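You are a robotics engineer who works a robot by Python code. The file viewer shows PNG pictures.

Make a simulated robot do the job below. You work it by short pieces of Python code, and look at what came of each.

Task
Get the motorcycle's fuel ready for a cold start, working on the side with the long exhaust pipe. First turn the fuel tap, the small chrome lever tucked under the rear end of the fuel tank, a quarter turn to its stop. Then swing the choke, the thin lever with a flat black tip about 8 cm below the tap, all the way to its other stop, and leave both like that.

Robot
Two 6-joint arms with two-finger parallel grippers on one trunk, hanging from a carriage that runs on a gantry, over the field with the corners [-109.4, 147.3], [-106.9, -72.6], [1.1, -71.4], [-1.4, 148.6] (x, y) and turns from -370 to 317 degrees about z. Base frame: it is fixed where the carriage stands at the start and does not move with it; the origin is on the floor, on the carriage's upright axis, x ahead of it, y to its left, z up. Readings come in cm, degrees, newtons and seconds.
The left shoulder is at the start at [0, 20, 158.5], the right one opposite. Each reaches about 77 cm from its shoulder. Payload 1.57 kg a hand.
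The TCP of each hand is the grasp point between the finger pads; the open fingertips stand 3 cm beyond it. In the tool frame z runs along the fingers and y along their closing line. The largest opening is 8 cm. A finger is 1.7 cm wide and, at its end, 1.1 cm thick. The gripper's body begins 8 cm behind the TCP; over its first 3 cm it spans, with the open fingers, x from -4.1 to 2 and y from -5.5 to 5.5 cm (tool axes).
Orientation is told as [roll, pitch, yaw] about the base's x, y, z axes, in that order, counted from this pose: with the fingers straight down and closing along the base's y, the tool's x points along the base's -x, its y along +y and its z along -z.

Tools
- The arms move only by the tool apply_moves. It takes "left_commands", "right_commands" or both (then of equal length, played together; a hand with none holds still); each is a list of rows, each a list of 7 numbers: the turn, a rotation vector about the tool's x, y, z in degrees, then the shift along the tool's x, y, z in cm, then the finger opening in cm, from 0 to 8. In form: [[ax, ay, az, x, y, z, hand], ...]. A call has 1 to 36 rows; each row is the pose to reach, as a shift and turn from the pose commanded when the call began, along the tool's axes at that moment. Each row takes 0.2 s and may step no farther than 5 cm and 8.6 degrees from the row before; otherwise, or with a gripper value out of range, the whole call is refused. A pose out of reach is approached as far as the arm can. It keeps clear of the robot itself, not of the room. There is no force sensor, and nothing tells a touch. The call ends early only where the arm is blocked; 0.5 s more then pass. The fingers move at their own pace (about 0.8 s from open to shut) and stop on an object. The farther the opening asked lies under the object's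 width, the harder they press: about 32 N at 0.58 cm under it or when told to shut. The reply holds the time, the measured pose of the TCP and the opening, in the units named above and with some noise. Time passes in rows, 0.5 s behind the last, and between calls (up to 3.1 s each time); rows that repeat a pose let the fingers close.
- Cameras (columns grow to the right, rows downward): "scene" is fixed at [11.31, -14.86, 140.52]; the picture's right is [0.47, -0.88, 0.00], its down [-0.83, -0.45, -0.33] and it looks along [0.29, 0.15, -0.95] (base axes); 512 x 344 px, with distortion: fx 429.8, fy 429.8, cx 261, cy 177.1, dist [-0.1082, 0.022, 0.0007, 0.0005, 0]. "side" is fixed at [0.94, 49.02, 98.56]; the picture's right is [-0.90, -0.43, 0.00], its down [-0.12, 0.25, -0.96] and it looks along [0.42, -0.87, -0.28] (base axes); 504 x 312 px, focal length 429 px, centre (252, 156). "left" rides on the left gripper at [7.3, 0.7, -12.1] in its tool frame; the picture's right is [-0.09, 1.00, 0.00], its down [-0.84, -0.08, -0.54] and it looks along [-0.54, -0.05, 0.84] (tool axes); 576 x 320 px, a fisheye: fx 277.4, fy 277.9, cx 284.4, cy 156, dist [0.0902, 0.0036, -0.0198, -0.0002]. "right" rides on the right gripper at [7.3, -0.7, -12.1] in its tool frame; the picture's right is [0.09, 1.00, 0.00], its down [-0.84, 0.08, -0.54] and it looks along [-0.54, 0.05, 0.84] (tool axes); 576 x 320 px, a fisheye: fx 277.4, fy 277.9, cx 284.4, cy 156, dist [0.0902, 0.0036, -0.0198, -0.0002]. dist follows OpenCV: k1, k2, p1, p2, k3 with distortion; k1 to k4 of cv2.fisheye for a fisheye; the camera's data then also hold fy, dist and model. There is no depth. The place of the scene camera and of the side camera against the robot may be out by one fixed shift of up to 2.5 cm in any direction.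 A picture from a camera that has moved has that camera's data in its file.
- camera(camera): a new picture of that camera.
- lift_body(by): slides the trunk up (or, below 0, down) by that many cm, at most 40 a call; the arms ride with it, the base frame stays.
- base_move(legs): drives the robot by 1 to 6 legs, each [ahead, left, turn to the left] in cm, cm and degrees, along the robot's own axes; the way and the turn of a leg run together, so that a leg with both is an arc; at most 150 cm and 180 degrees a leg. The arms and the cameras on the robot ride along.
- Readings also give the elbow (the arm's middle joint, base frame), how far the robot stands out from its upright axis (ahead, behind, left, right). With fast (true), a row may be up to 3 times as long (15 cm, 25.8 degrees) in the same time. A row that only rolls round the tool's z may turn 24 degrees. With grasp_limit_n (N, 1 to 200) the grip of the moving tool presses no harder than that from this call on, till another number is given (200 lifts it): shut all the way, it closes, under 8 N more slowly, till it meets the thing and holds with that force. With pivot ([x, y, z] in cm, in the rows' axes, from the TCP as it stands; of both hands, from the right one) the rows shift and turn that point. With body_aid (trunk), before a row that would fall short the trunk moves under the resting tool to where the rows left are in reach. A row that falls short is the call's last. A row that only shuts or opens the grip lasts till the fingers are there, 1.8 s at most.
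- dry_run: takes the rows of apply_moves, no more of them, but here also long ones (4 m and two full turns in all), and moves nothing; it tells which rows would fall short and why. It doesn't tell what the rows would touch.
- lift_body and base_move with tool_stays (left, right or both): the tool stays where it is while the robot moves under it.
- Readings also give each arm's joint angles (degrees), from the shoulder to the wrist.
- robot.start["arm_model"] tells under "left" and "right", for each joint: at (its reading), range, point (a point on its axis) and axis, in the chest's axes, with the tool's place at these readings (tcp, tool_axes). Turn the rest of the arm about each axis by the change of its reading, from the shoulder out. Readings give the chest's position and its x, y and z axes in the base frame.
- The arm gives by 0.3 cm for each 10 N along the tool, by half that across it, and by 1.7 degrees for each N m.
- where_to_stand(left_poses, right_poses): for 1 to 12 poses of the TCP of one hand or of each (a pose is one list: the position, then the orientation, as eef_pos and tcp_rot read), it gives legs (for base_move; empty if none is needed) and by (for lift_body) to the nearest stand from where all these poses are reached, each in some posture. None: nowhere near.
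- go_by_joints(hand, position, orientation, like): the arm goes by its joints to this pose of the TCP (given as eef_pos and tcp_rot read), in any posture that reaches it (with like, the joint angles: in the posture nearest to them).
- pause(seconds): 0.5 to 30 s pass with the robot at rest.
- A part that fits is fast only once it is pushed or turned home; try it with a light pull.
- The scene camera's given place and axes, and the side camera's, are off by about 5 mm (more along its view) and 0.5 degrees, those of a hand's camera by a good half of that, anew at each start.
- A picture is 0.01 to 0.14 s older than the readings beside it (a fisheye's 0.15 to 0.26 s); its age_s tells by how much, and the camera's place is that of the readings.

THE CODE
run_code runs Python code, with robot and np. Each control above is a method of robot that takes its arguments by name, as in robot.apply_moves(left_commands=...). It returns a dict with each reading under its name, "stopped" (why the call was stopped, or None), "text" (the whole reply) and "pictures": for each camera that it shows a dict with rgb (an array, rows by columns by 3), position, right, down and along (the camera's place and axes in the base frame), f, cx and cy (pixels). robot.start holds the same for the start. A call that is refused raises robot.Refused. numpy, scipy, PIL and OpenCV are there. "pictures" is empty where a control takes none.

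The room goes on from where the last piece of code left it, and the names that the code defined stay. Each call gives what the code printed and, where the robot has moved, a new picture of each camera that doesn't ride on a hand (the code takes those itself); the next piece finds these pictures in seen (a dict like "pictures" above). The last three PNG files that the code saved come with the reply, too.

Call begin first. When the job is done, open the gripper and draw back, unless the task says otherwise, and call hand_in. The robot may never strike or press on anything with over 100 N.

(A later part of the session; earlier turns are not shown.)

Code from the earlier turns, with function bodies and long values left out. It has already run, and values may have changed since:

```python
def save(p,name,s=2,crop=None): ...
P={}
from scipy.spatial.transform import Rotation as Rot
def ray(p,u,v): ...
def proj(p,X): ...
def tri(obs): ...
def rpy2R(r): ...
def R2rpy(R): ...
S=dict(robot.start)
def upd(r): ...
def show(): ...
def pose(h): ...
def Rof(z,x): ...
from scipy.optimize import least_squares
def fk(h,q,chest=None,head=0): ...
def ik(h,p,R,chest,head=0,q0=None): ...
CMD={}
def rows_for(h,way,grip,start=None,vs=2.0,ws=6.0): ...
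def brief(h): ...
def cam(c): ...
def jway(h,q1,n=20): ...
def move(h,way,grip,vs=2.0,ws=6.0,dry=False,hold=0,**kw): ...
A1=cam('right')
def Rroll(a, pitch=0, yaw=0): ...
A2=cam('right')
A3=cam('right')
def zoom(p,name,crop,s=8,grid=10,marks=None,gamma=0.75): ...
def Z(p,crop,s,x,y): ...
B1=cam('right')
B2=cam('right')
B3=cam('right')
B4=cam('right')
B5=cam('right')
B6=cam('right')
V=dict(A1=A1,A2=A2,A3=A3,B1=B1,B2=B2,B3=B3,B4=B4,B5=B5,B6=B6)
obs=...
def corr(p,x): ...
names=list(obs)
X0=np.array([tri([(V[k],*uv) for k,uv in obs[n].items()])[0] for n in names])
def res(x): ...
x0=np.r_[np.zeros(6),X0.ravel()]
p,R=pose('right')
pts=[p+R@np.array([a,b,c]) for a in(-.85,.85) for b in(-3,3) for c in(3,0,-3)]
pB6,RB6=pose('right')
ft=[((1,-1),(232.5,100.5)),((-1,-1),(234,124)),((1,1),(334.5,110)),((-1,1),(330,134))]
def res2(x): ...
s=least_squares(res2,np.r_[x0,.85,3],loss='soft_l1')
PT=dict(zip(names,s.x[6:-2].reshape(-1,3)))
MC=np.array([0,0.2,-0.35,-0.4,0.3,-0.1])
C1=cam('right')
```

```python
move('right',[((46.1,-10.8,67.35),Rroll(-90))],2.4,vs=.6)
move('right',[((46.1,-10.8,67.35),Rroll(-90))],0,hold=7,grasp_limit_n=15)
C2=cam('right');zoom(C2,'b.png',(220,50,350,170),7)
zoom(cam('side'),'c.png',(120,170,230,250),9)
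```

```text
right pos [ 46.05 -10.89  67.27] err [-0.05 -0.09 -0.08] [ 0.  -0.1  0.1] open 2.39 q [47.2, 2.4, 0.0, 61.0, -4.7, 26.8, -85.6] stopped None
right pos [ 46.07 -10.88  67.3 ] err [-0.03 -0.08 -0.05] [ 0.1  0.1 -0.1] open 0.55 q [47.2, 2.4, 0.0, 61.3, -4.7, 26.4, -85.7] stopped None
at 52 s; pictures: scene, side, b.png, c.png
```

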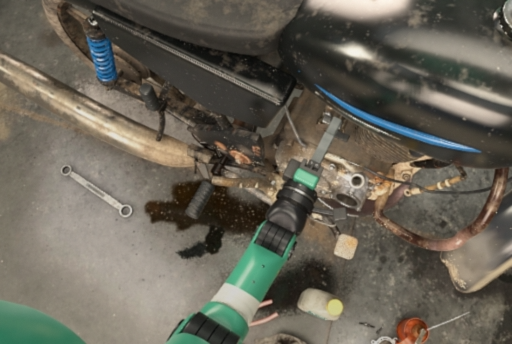

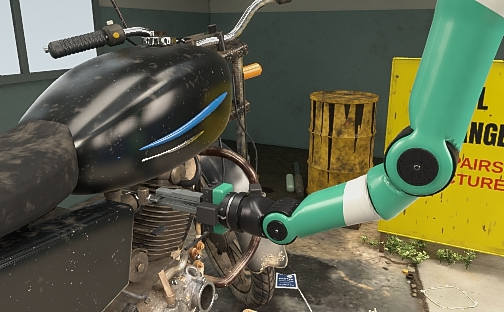

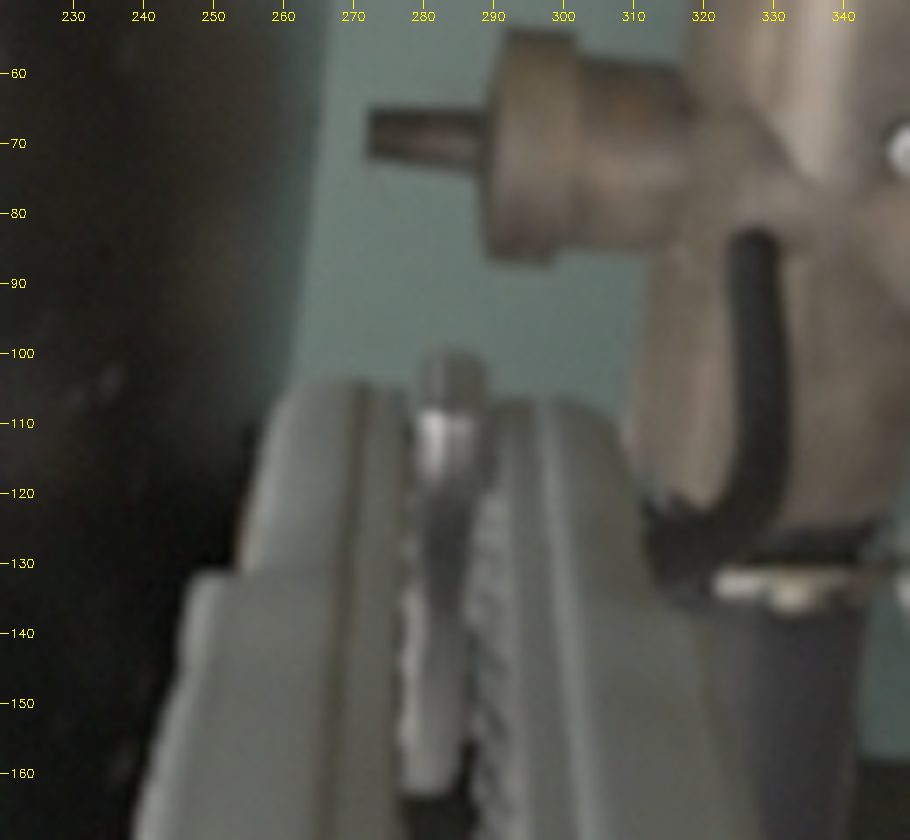

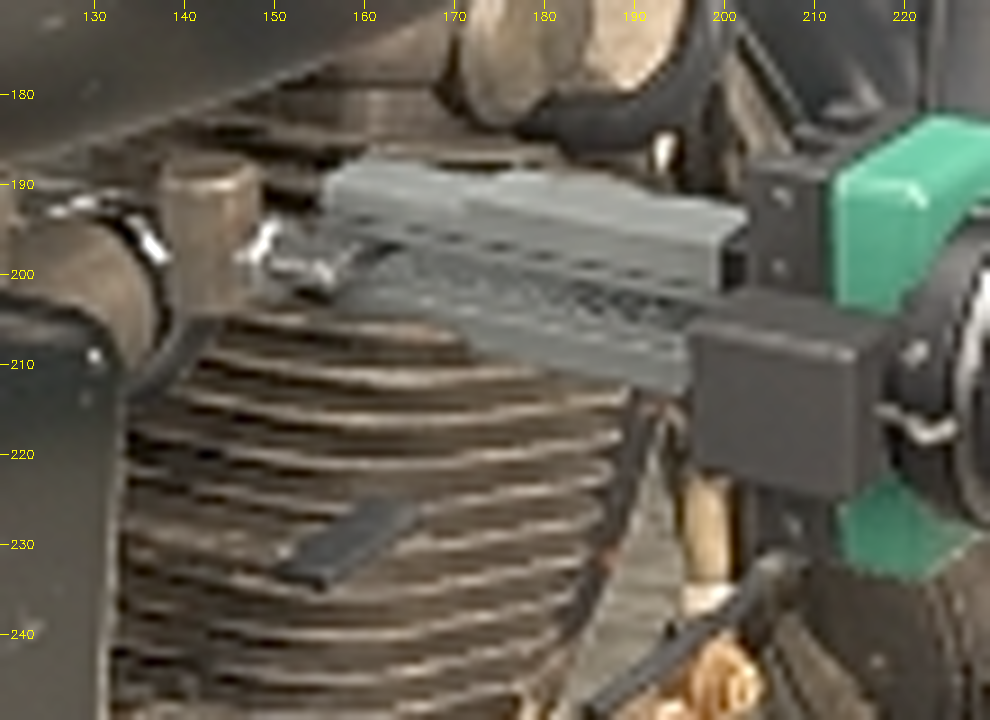

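```python
def arc(ax,r,x,a,pitch=0):
    Rx=Rot.from_euler('x',a,degrees=True).as_matrix()
    return (np.array([x,ax[0],ax[1]])+Rx@np.array([0,-r,0]),Rx@Rroll(-90))
TAP=(-8.82,67.35)
move('right',[arc(TAP,1.98,46.1,a) for a in (2,4,6,8,10)],0)
C3=cam('right');zoom(C3,'b.png',(220,50,350,170),7)
zoom(cam('side'),'c.png',(120,170,230,250),9)
```

```text
right pos [ 46.13 -10.8   66.86] err [ 0.03 -0.03 -0.15] [-0.2 -0.   0.1] open 0.55 q [47.2, 2.9, 0.0, 59.7, -4.7, 27.6, -76.0] stopped None
at 53 s; pictures: scene, side, b.png, c.png
```

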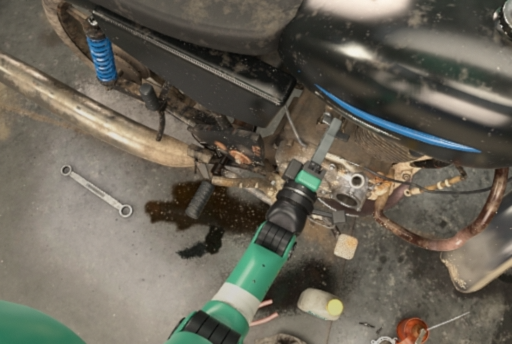

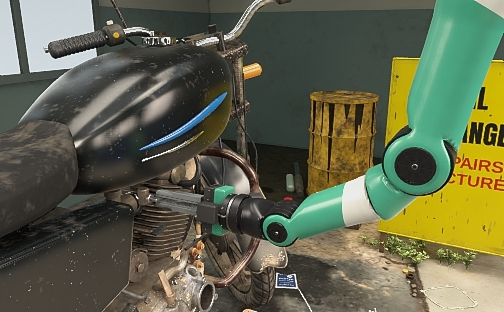

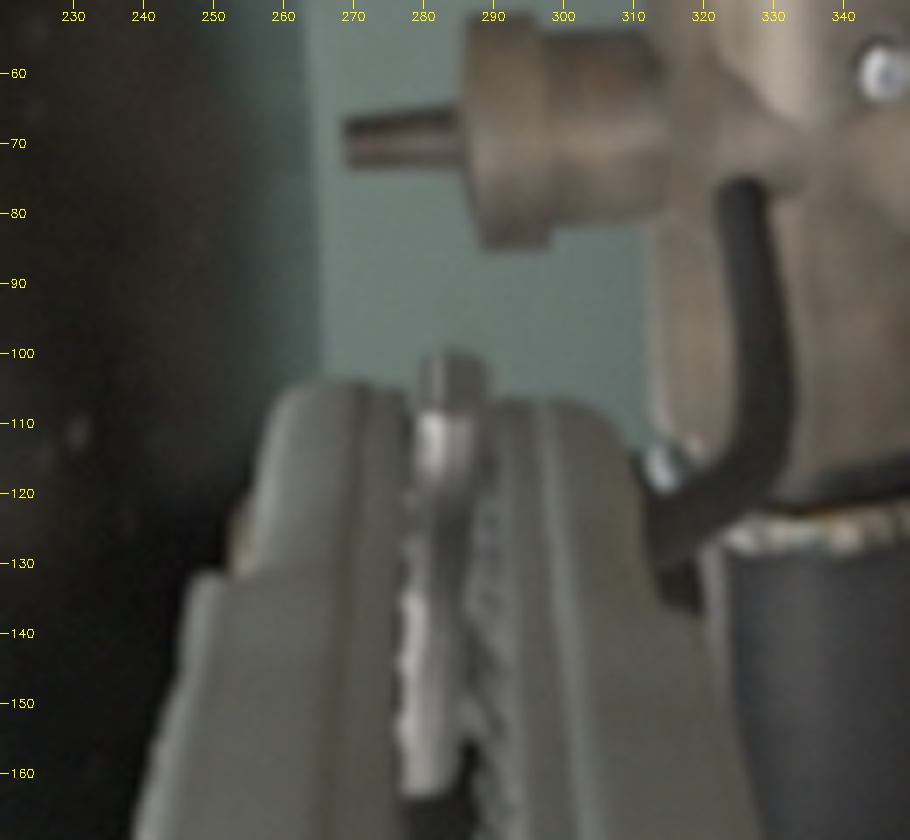

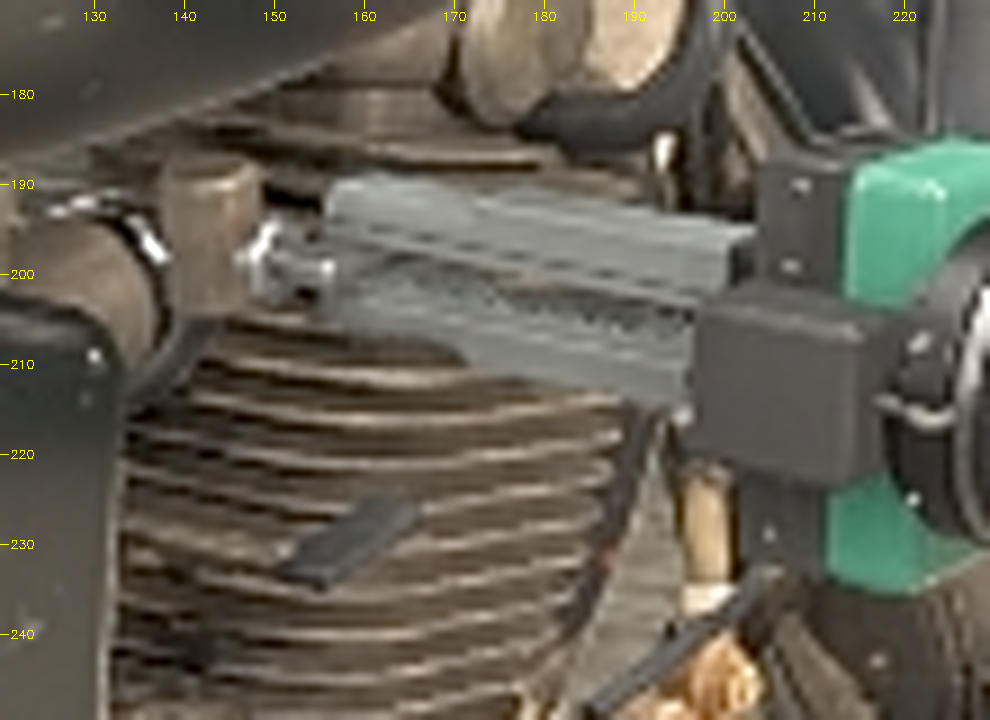

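```python
move('right',[arc(TAP,1.98,46.1,a) for a in np.arange(13,47,3)],0)
C4=cam('right');zoom(C4,'a.png',(220,50,350,170),6)
if S['right_opening']<0.7:
    move('right',[arc(TAP,1.98,46.1,a) for a in np.arange(48,85,3)],0)
    C5=cam('right');zoom(C5,'b.png',(220,50,350,170),6)
zoom(cam('side'),'c.png',(120,170,230,250),9)
```

```text
right pos [ 46.15 -10.32  65.72] err [ 0.05 -0.12 -0.21] [-0.1   0.35  0.16] open 0.55 q [45.8, 4.3, 0.0, 54.9, -1.4, 30.4, -43.1] stopped None
right pos [46.09 -9.13 65.23] err [-0.01 -0.1  -0.15] [-0.2   0.04  0.3 ] open 0.55 q [43.3, 5.7, 0.0, 51.0, 2.7, 33.3, -8.5] stopped None
at 60 s; pictures: scene, side, a.png, b.png, c.png
```

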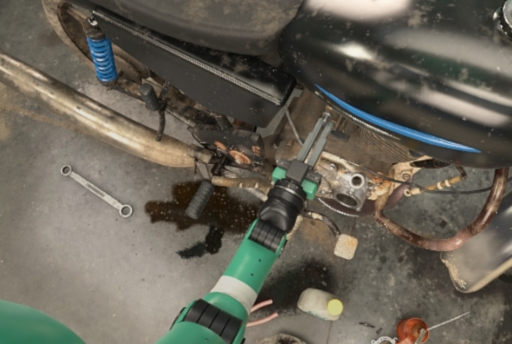

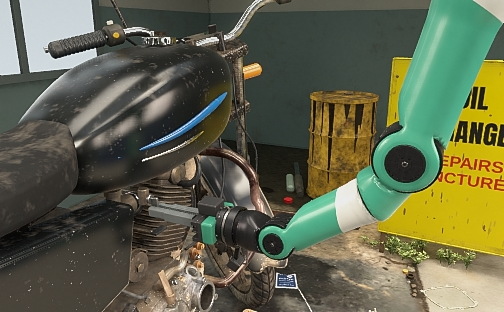

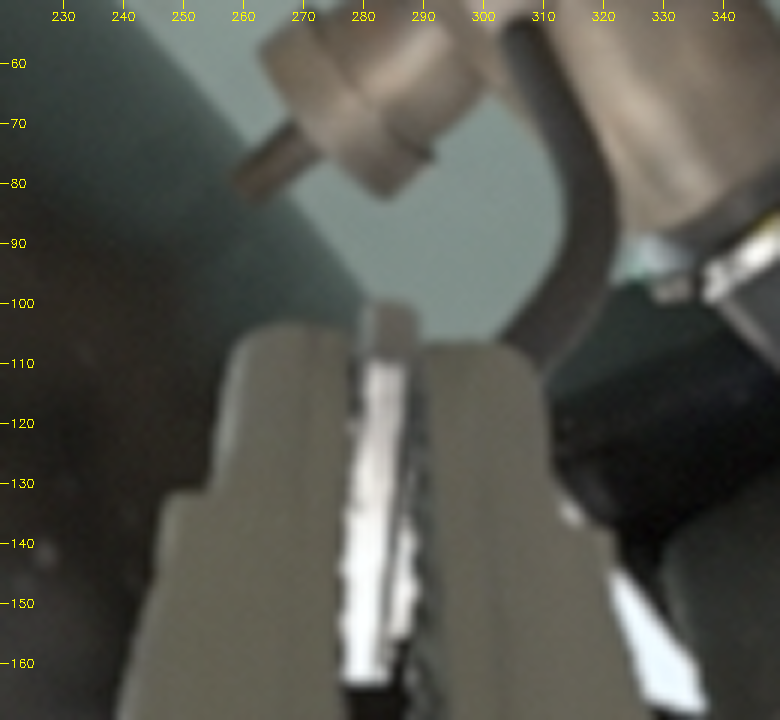

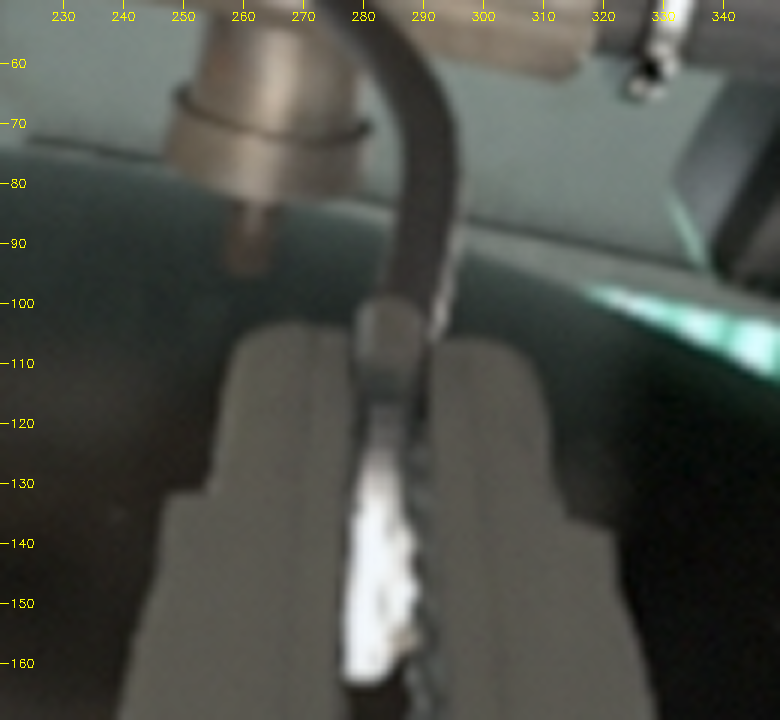

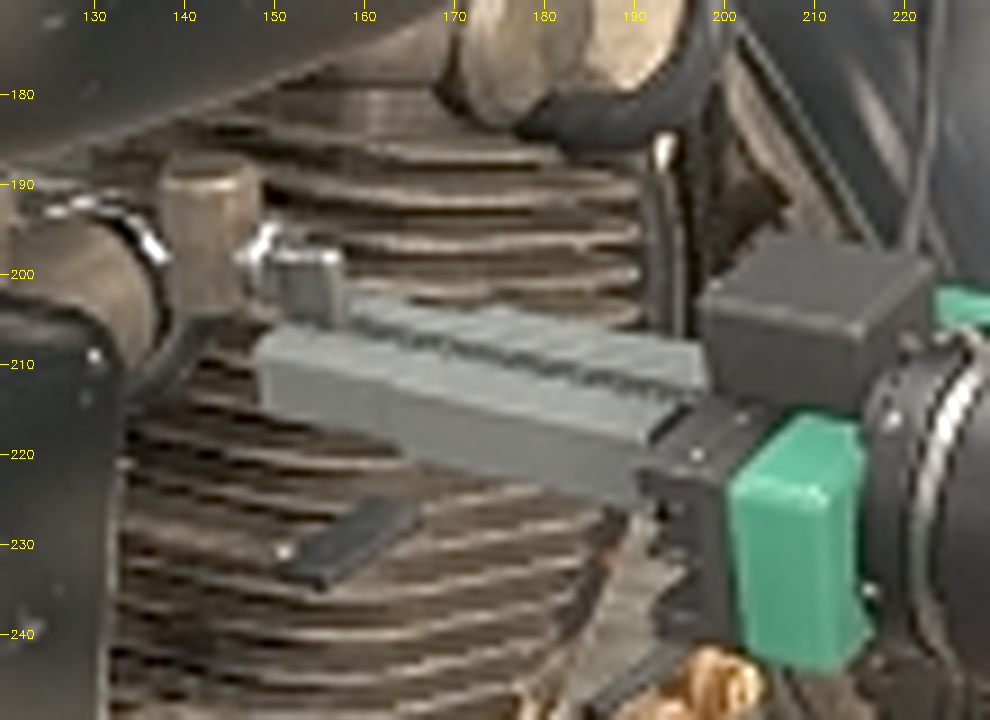

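```python
ims=[]
for a in (88,90,92,94,96):
    move('right',[arc(TAP,1.98,46.1,a-1),arc(TAP,1.98,46.1,a)],0)
    c=cam('right');ims.append(c['rgb'][80:175,260:310])
    if S['right_opening']>0.64: break
save(np.concatenate(ims,1),'a.png',6)
```

```text
right pos [46.11 -8.86 65.29] err [ 0.01  0.03 -0.08] [-0.1   0.13  0.2 ] open 0.56 q [42.9, 5.7, 0.0, 51.2, 3.9, 33.1, -5.4] stopped None
right pos [45.96 -8.83 65.27] err [-0.14 -0.01 -0.1 ] [-0.33  0.23  0.2 ] open 0.55 q [42.8, 5.7, 0.0, 51.3, 3.8, 32.9, -3.5] stopped None
right pos [45.96 -8.81 65.28] err [-0.14 -0.06 -0.09] [-0.77  0.42  0.11] open 0.64 q [42.3, 5.5, 0.0, 51.8, 5.1, 32.4, -3.1] stopped None
right pos [45.96 -8.81 65.29] err [-0.14 -0.13 -0.08] [-0.61  0.31  0.01] open 0.65 q [42.6, 5.6, 0.0, 51.6, 4.4, 32.6, -0.4] stopped None
at 64 s; pictures: scene, side, a.png
```

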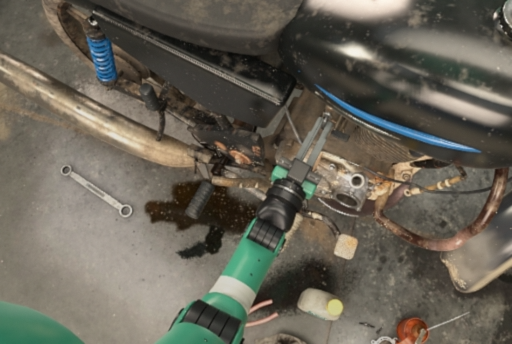

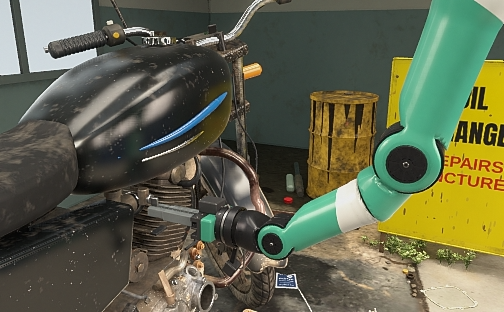

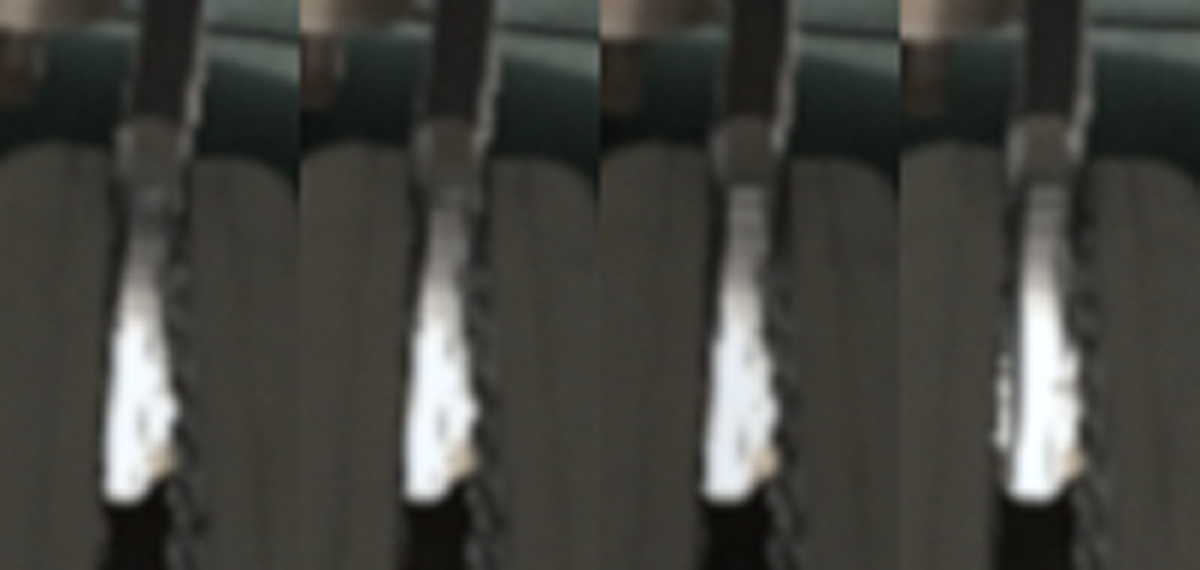

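```python
move('right',[arc(TAP,1.98,46.1,93)],2.4,hold=4)
move('right',[arc(TAP,1.98,41,90)],2.4,vs=1)
move('right',[((41,-10,64),Rroll(0))],5,vs=1,hold=2)
D1=cam('right');zoom(D1,'a.png',(220,0,350,150),6)
zoom(cam('side'),'c.png',(120,170,230,250),9)
for chest in [(-14.6,4,110.7),(-14.6,4,104),(-14.6,4,101)]:
  for p,a in [((48,-12.8,59),-90),((48,-10.7,57),0),((48,-10.7,61),-165)]:
    q,e=ik('right',np.array(p,float),Rroll(a),chest,45,[45,5,0,50,0,30,a]);print(chest,p,q.round(),round(e,2))
```

```text
right pos [46.   -8.79 65.3 ] err [-0.1  -0.07 -0.07] [-0.    0.06  0.2 ] open 2.37 q [42.5, 5.8, 0.0, 51.0, 4.6, 33.2, -0.9] stopped None
right pos [40.95 -8.91 65.33] err [-0.05 -0.09 -0.04] [0.1  0.02 0.1 ] open 2.37 q [41.8, -4.9, 0.0, 64.0, 6.3, 31.1, -5.3] stopped None
right pos [ 41.09 -10.03  63.94] err [ 0.09 -0.03 -0.06] [ 0.09 -0.03  0.1 ] open 4.98 q [45.4, -2.7, 0.0, 57.2, -0.6, 35.5, 0.6] stopped None
(-14.6, 4, 110.7) (48, -12.8, 59) [ 51.  21.   0.  14.  -7.  52. -86.] 3.1
(-14.6, 4, 110.7) (48, -10.7, 57) [46. 20.  0. 14. -2. 51.  1.] 4.55
(-14.6, 4, 110.7) (48, -10.7, 61) [  46.   22.    0.   14.   -2.   52. -164.] 1.56
(-14.6, 4, 104) (48, -12.8, 59) [ 51.   9.   0.  47. -11.  34. -81.] 0.0
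(-14.6, 4, 104) (48, -10.7, 57) [46. 16.  0. 30. -2. 44.  1.] 0.0
(-14.6, 4, 104) (48, -10.7, 61) [  46.    6.    0.   59.   -3.   26. -162.] 0.0
(-14.6, 4, 101) (48, -12.8, 59) [ 51.   4.   0.  63. -15.  23. -76.] 0.0
(-14.6, 4, 101) (48, -10.7, 57) [46.  7.  0. 54. -3. 29.  2.] 0.0
(-14.6, 4, 101) (48, -10.7, 61) [  46.    2.    0.   72.   -5.   16. -161.] 0.0
at 69 s; pictures: scene, side, a.png, c.png
```

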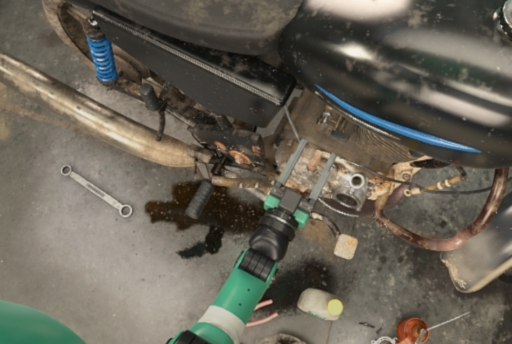

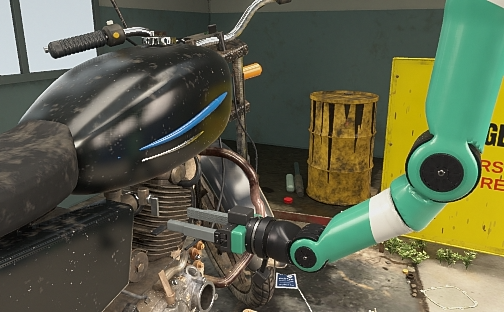

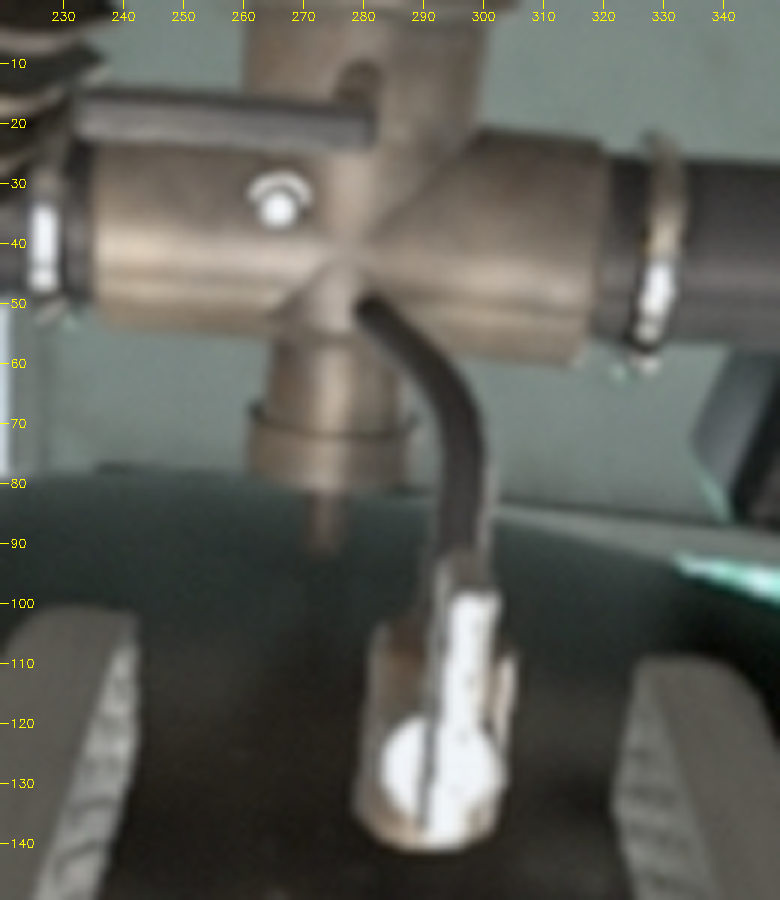

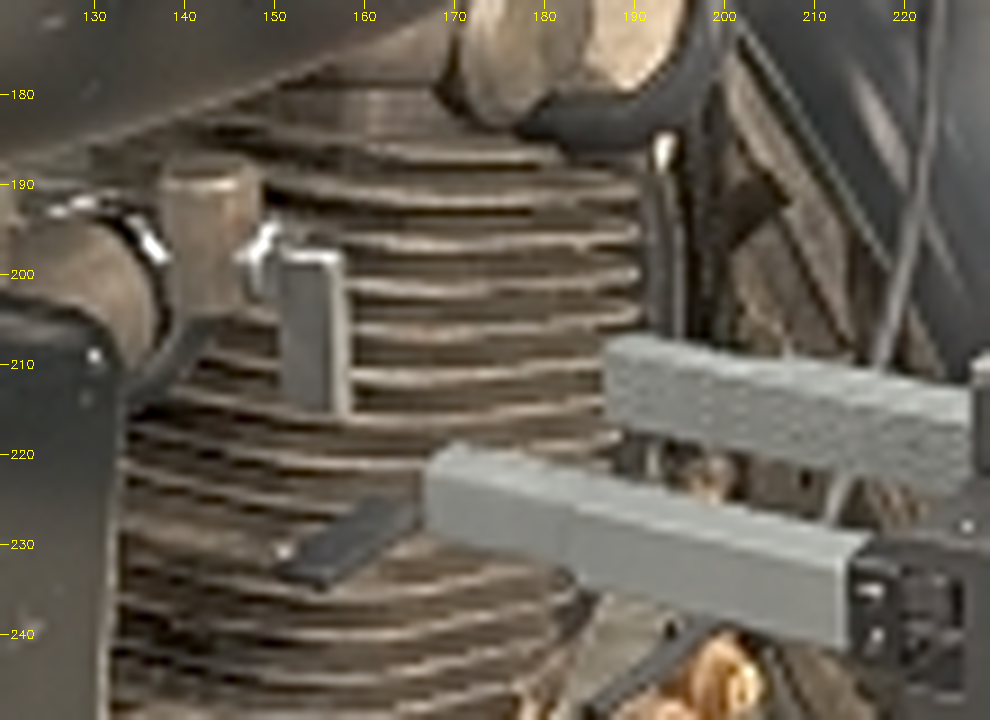

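```python
move('right',[((40,-12.8,66),Rroll(-90))],2.4,ws=7)
r=upd(robot.lift_body(by=-7));CMD.clear();brief('right')
move('right',[((44.5,-12.8,59.05),Rroll(-90))],2.4,vs=1,hold=2)
E1=cam('right');save(E1,'a.png');zoom(E1,'b.png',(220,40,350,160),7)
zoom(cam('side'),'c.png',(120,185,230,265),9)
```

```text
right pos [ 40.02 -12.79  65.85] err [ 0.02  0.01 -0.15] [-0.3  0.1  0.1] open 2.42 q [54.2, -7.3, 0.0, 68.1, -18.3, 30.5, -74.5] stopped None
right pos [40.03, -12.78, 59.0] rot [-89.9, 0.2, 90.1] open 2.42 q [54.1, -7.1, 0.0, 67.3, -17.9, 31.1, -74.8] stopped None
right pos [ 44.52 -12.79  59.11] err [0.02 0.01 0.06] [-0.   0.  -0.3] open 2.42 q [52.0, 1.7, 0.0, 57.7, -12.8, 31.3, -78.9] stopped None
at 75 s; pictures: scene, side, a.png, b.png, c.png
```

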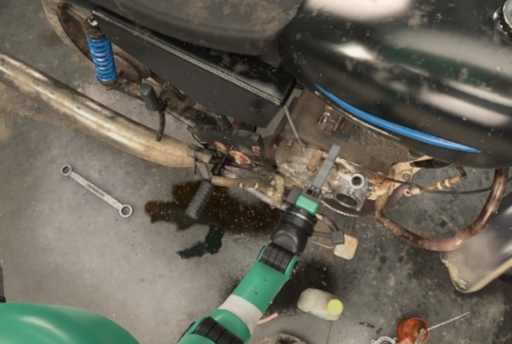

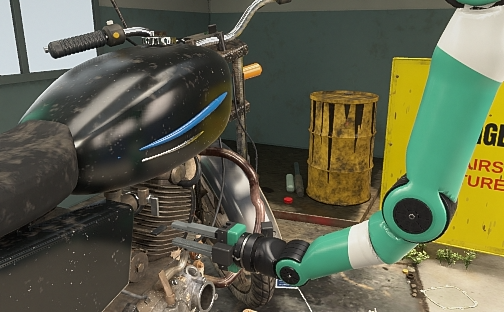

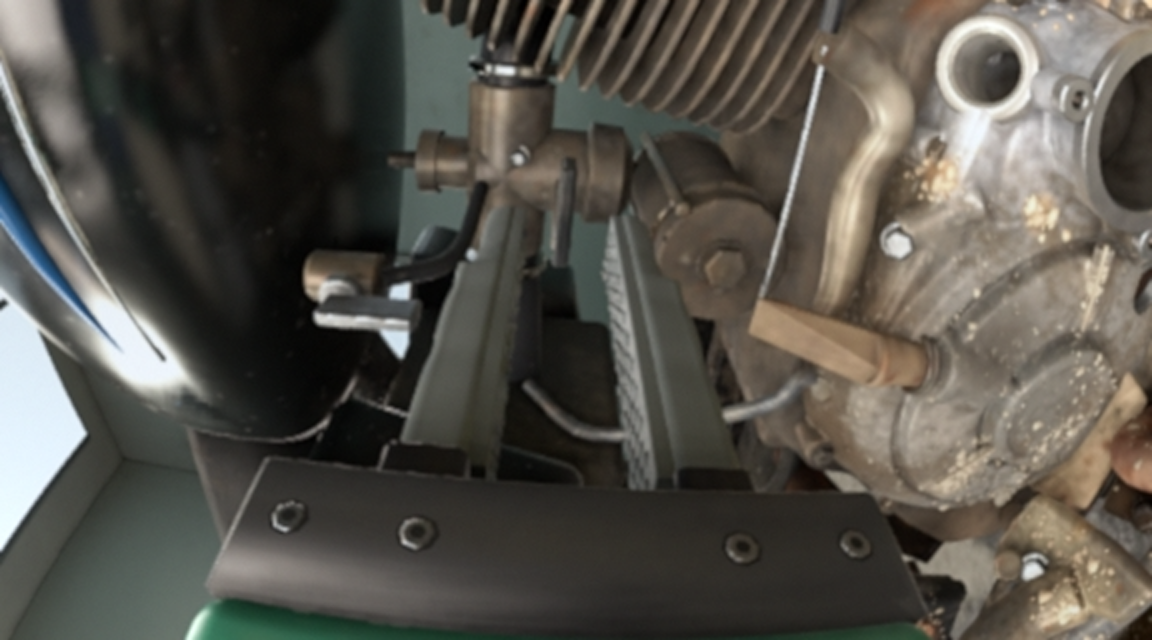

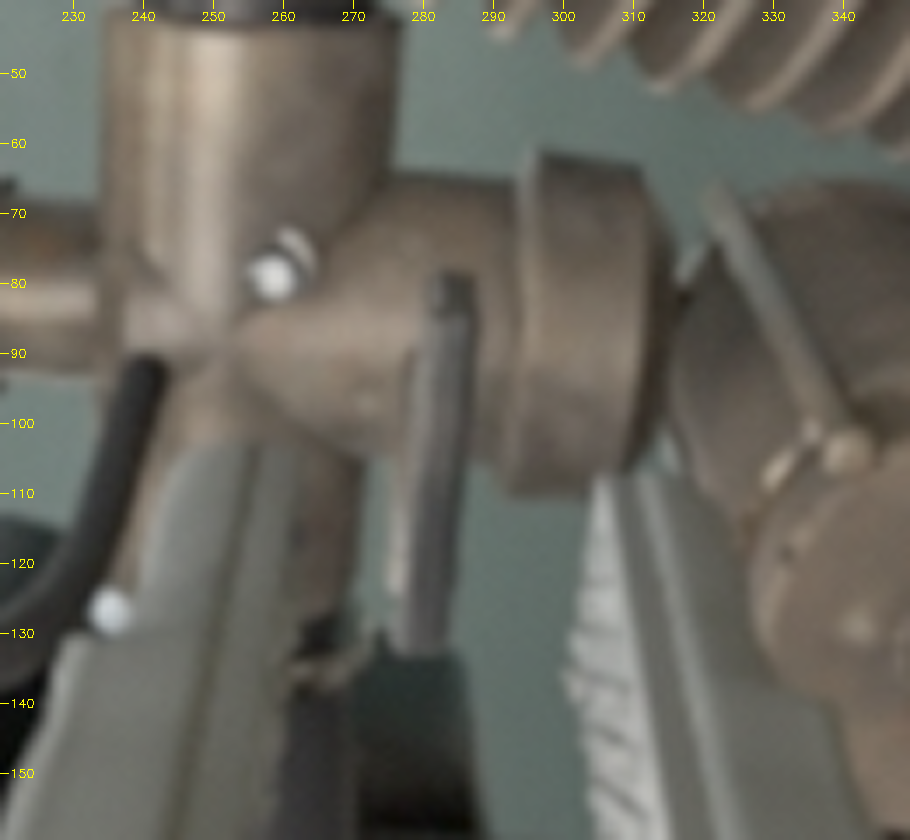

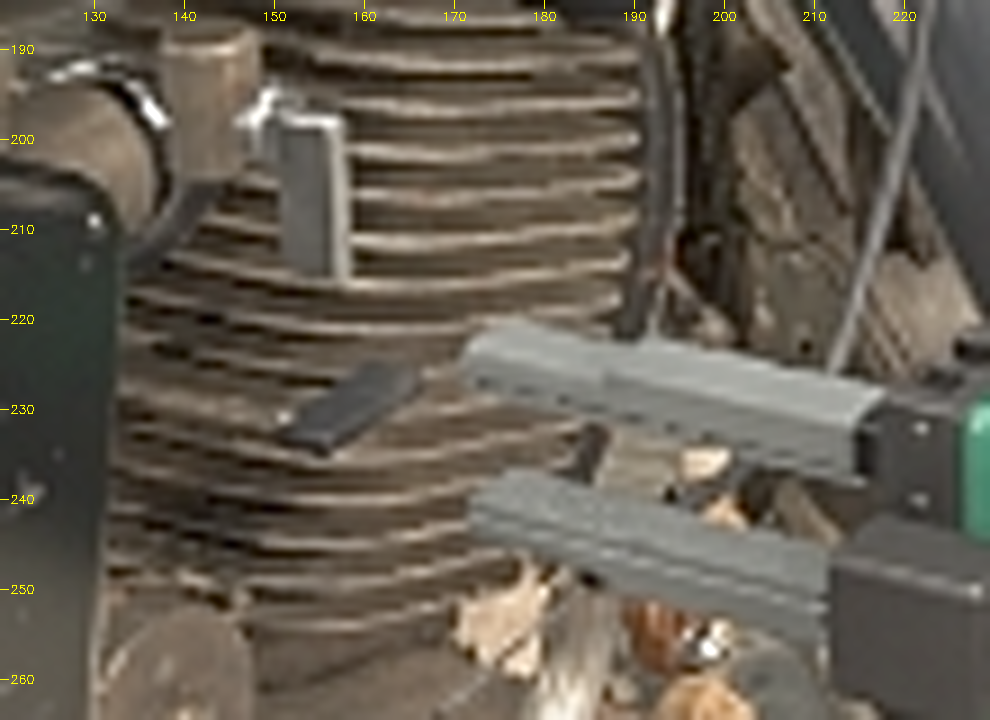

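```python
cc=lambda p:corr(p,MC)
print('small port',tri([(cc(E1),986/2,68/2),(cc(C1),1114/2,66/2),(cc(B5),162/2,272/2),(cc(B6),177/2,236/2)]))
print('big port',tri([(cc(B5),48/2,298/2),(cc(B6),78/2,263/2),(cc(P['right']),554/2,208/2)]))
print('kick bolt',tri([(cc(E1),1032/2,567/2),(cc(B2),1038/2,426/2),(cc(A3),1057/2,358/2)]))
print('cover',tri([(cc(E1),1055/2,400/2),(cc(B2),1070/2,290/2),(cc(A3),1055/2,225/2)]))
move('right',[((48.3,-12.8,59.05),Rroll(-90))],2.4,vs=.6)
move('right',[((48.3,-12.8,59.05),Rroll(-90))],0,hold=7,grasp_limit_n=15)
E2=cam('right');zoom(E2,'b.png',(220,50,350,170),7)
zoom(cam('side'),'c.png',(120,185,230,265),9)
```

```text
small port (array([ 49.29, -20.18,  45.27]), array([0.1 , 0.12, 0.3 , 0.25]))
big port (array([ 45.77, -20.16,  39.84]), array([0.39, 0.37, 0.03]))
kick bolt (array([41.51, -2.73, 37.64]), array([0.06, 0.06, 0.02]))
cover (array([45.53, -8.78, 38.47]), array([0.32, 0.47, 0.16]))
right pos [ 48.21 -12.84  59.07] err [-0.09 -0.04  0.02] [-0.  -0.1 -0.3] open 2.42 q [50.9, 9.9, 0.0, 47.2, -10.0, 33.3, -81.5] stopped None
right pos [ 48.19 -12.84  59.06] err [-0.11 -0.04  0.01] [-0.1  0.  -0.3] open 0.57 q [50.9, 9.9, 0.0, 47.2, -10.1, 33.3, -81.5] stopped None
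at 79 s; pictures: scene, side, b.png, c.png
```

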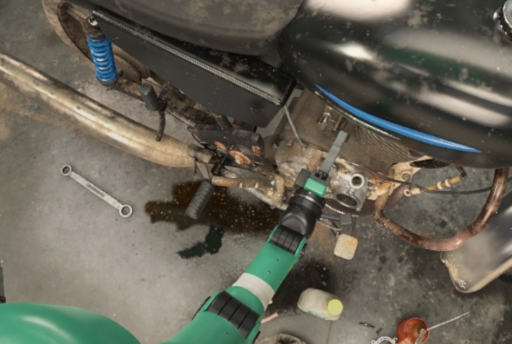

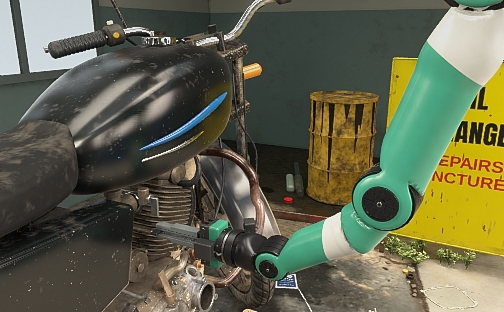

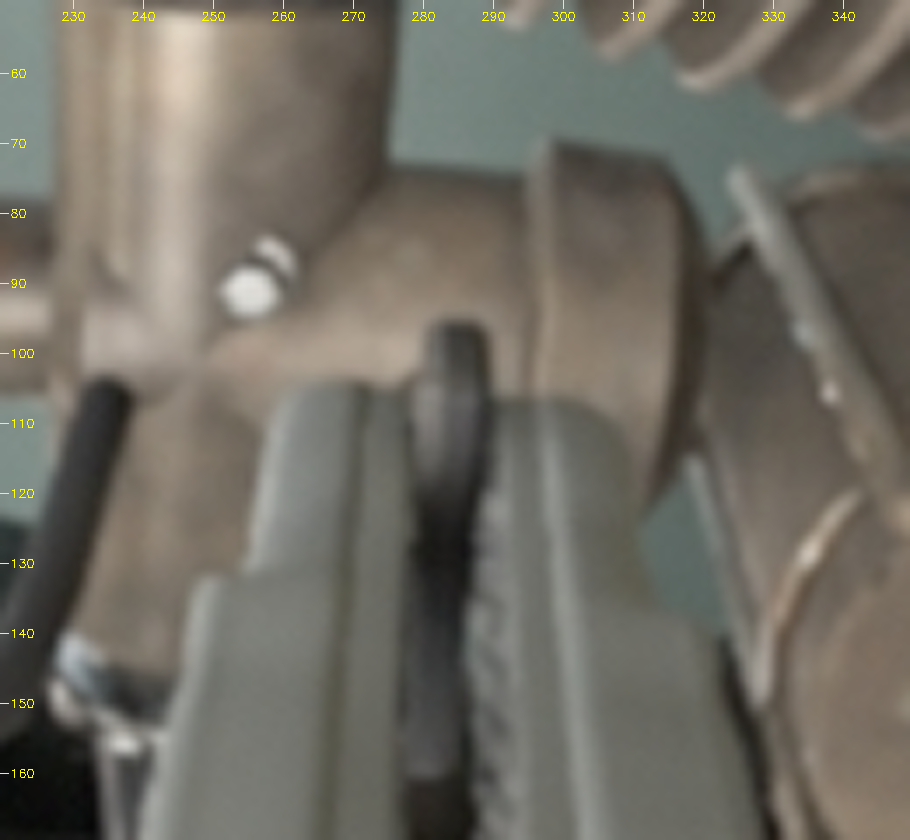

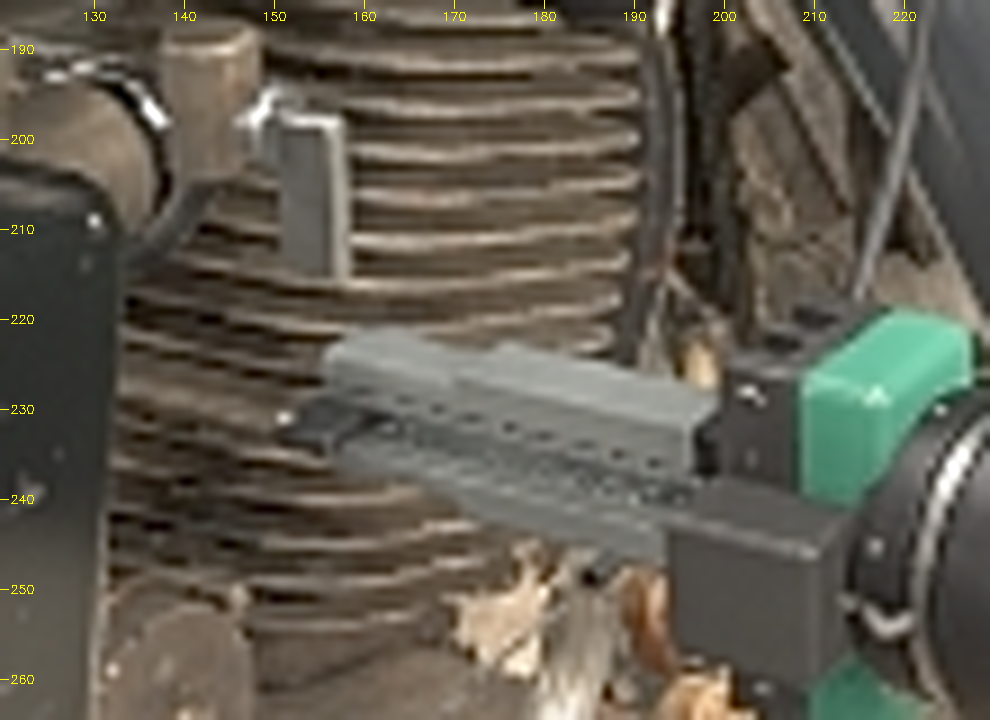

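```python
CH=(-10.75,59.05)
ims=[E2['rgb'][80:175,260:310]]
for a in (-2,-4,-6,-8):
    move('right',[arc(CH,2.05,48.3,a)],0)
    c=cam('right');ims.append(c['rgb'][80:175,260:310])
    if S['right_opening']>0.64: break
save((255*(np.concatenate(ims,1)/255.)**.6).astype(np.uint8),'a.png',6)
zoom(cam('side'),'c.png',(120,185,230,265),9)
```

```text
right pos [ 48.19 -12.84  59.11] err [-0.11 -0.04 -0.01] [ 0.4 -0.  -0.3] open 0.57 q [50.9, 9.9, 0.0, 47.4, -10.0, 33.2, -83.2] stopped None
right pos [ 48.33 -12.77  59.17] err [ 0.03  0.03 -0.02] [ 0.2   0.1  -0.31] open 0.57 q [51.0, 9.7, 0.0, 48.1, -10.5, 32.7, -85.0] stopped None
right pos [ 48.18 -12.85  59.26] err [-0.12 -0.06 -0.  ] [ 0.2  -0.1  -0.29] open 0.57 q [51.1, 9.7, 0.0, 48.1, -10.6, 32.8, -86.9] stopped None
right pos [ 48.15 -12.69  59.31] err [-0.15  0.09 -0.03] [ 0.2  -0.1  -0.09] open 0.57 q [51.0, 9.7, 0.0, 48.3, -10.5, 32.7, -88.9] stopped None
at 82 s; pictures: scene, side, a.png, c.png
```

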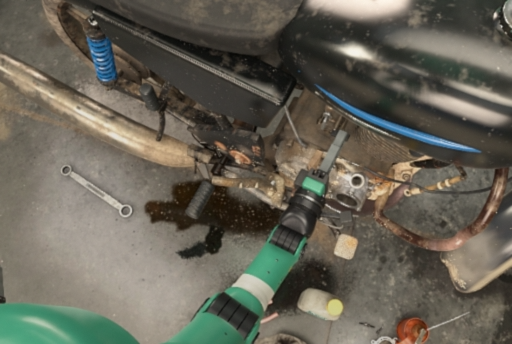

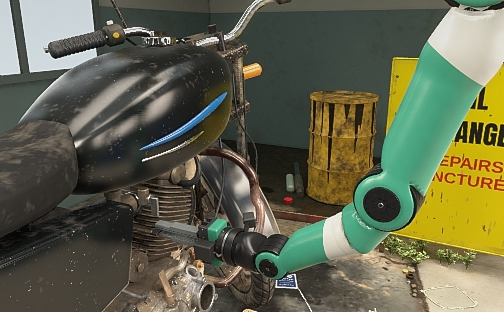

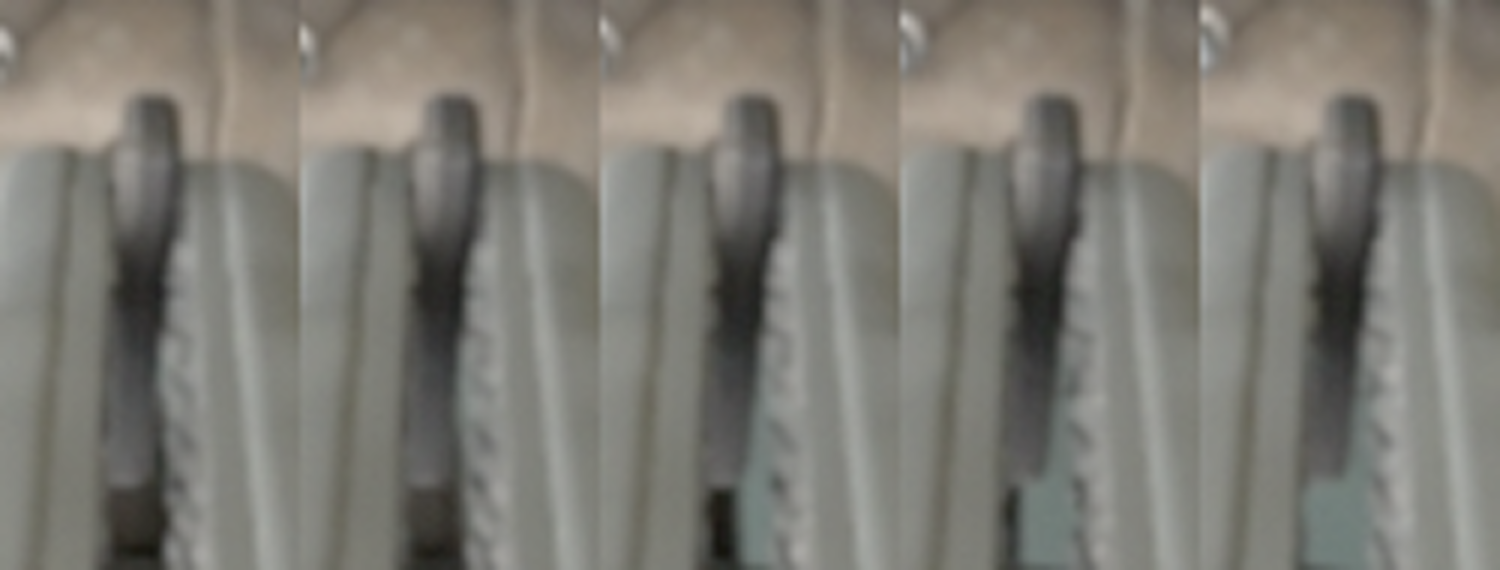

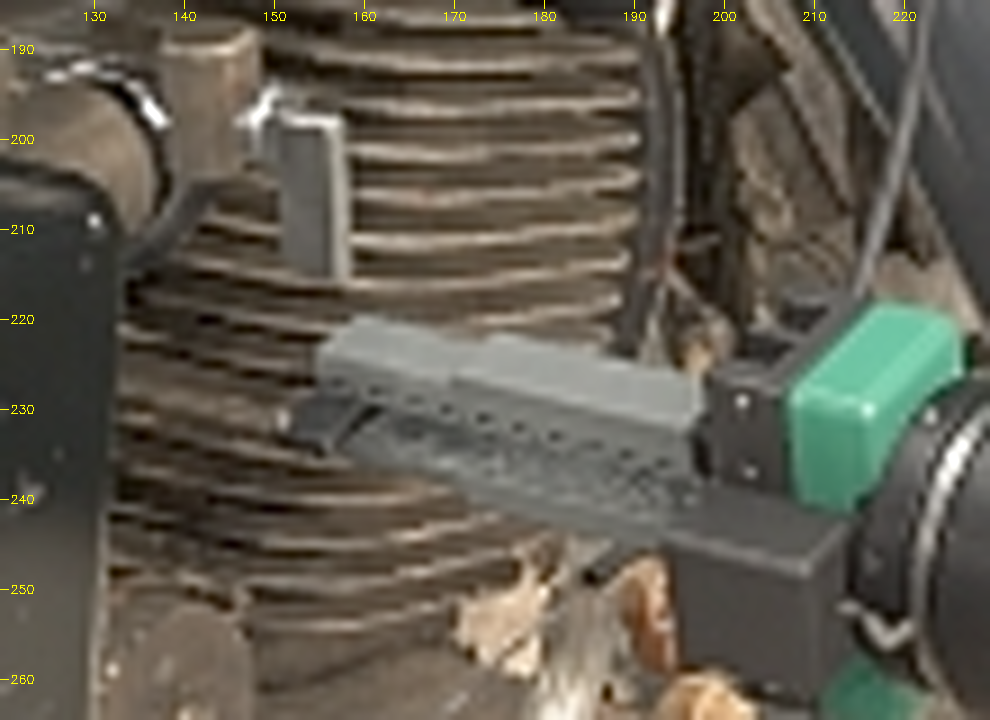

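```python
ims=[];last=-8
for a in np.arange(-11,-48,-3):
    print(a,end=' ');r=move('right',[arc(CH,2.05,48.3,a+1.5),arc(CH,2.05,48.3,a)],0);last=a
    c=cam('right');ims.append(c['rgb'][80:175,265:305])
    if S['right_opening']>0.63 or 'right' not in CMD: break
save((255*(np.concatenate(ims[-7:],1)/255.)**.6).astype(np.uint8),'a.png',5)
zoom(cam('side'),'c.png',(120,185,230,265),9)
```

```text
-11 right pos [ 48.22 -12.68  59.35] err [-0.08  0.08 -0.09] [ 0.4  -0.2  -0.16] open 0.57 q [51.1, 9.3, 0.0, 49.0, -10.9, 32.3, -91.4] stopped None
-14 right pos [ 48.32 -12.65  59.43] err [ 0.02  0.09 -0.12] [ 0.2  -0.29 -0.13] open 0.57 q [50.9, 9.2, 0.0, 49.5, -10.7, 32.1, -94.7] stopped None
-17 right pos [ 48.11 -12.71  59.51] err [-0.19  0.   -0.14] [ 0.4  -0.19 -0.24] open 0.57 q [50.9, 8.9, 0.0, 50.2, -10.9, 31.6, -97.3] stopped None
-20 right pos [ 48.31 -12.72  59.63] err [ 0.01 -0.04 -0.12] [ 0.3  -0.09 -0.17] open 0.57 q [50.8, 8.7, 0.0, 51.0, -10.9, 31.0, -100.4] stopped None
-23 right pos [ 48.3  -12.52  59.71] err [ 0.    0.12 -0.14] [ 0.3  -0.37  0.06] open 0.57 q [51.0, 8.6, 0.0, 51.2, -11.3, 31.0, -103.0] stopped None
-26 right pos [ 48.26 -12.65  59.86] err [-0.04 -0.06 -0.09] [ 0.5  -0.27 -0.07] open 0.57 q [50.9, 8.4, 0.0, 51.7, -11.4, 30.7, -105.6] stopped None
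-29 right pos [ 48.23 -12.5   60.08] err [-0.07  0.04  0.04] [ 0.3  -0.18 -0.1 ] open 0.57 q [50.7, 8.1, 0.0, 52.7, -11.1, 29.8, -109.1] stopped None
-32 right pos [ 48.05 -12.48  60.15] err [-0.25  0.01  0.01] [ 0.3  -0.17  0.01] open 0.57 q [50.6, 8.0, 0.0, 53.0, -11.3, 29.7, -112.0] stopped None
-35 right pos [ 48.21 -12.44  60.09] err [-0.09 -0.01 -0.14] [ 0.1  -0.25  0.07] open 0.57 q [50.5, 7.8, 0.0, 53.5, -11.2, 29.4, -115.1] stopped None
-38 right pos [ 48.3  -12.38  60.19] err [ 0.   -0.01 -0.12] [ 0.1  -0.39  0.11] open 0.57 q [50.4, 7.7, 0.0, 53.8, -11.0, 29.3, -118.2] stopped None
-41 right pos [ 48.24 -12.15  60.19] err [-0.06  0.15 -0.2 ] [ 0.2  -0.3   0.06] open 0.57 q [50.2, 7.6, 0.0, 54.1, -10.8, 29.0, -121.3] stopped None
-44 right pos [ 48.19 -12.26  60.33] err [-0.11 -0.04 -0.14] [ 0.2  -0.29  0.08] open 0.57 q [50.1, 7.4, 0.0, 54.7, -10.5, 28.6, -124.6] stopped None
-47 right pos [ 48.2  -12.07  60.32] err [-0.1   0.08 -0.23] [ 0.2  -0.14 -0.15] open 0.58 q [49.8, 7.2, 0.0, 55.2, -9.9, 28.2, -128.0] stopped None
at 92 s; pictures: scene, side, a.png, c.png
```

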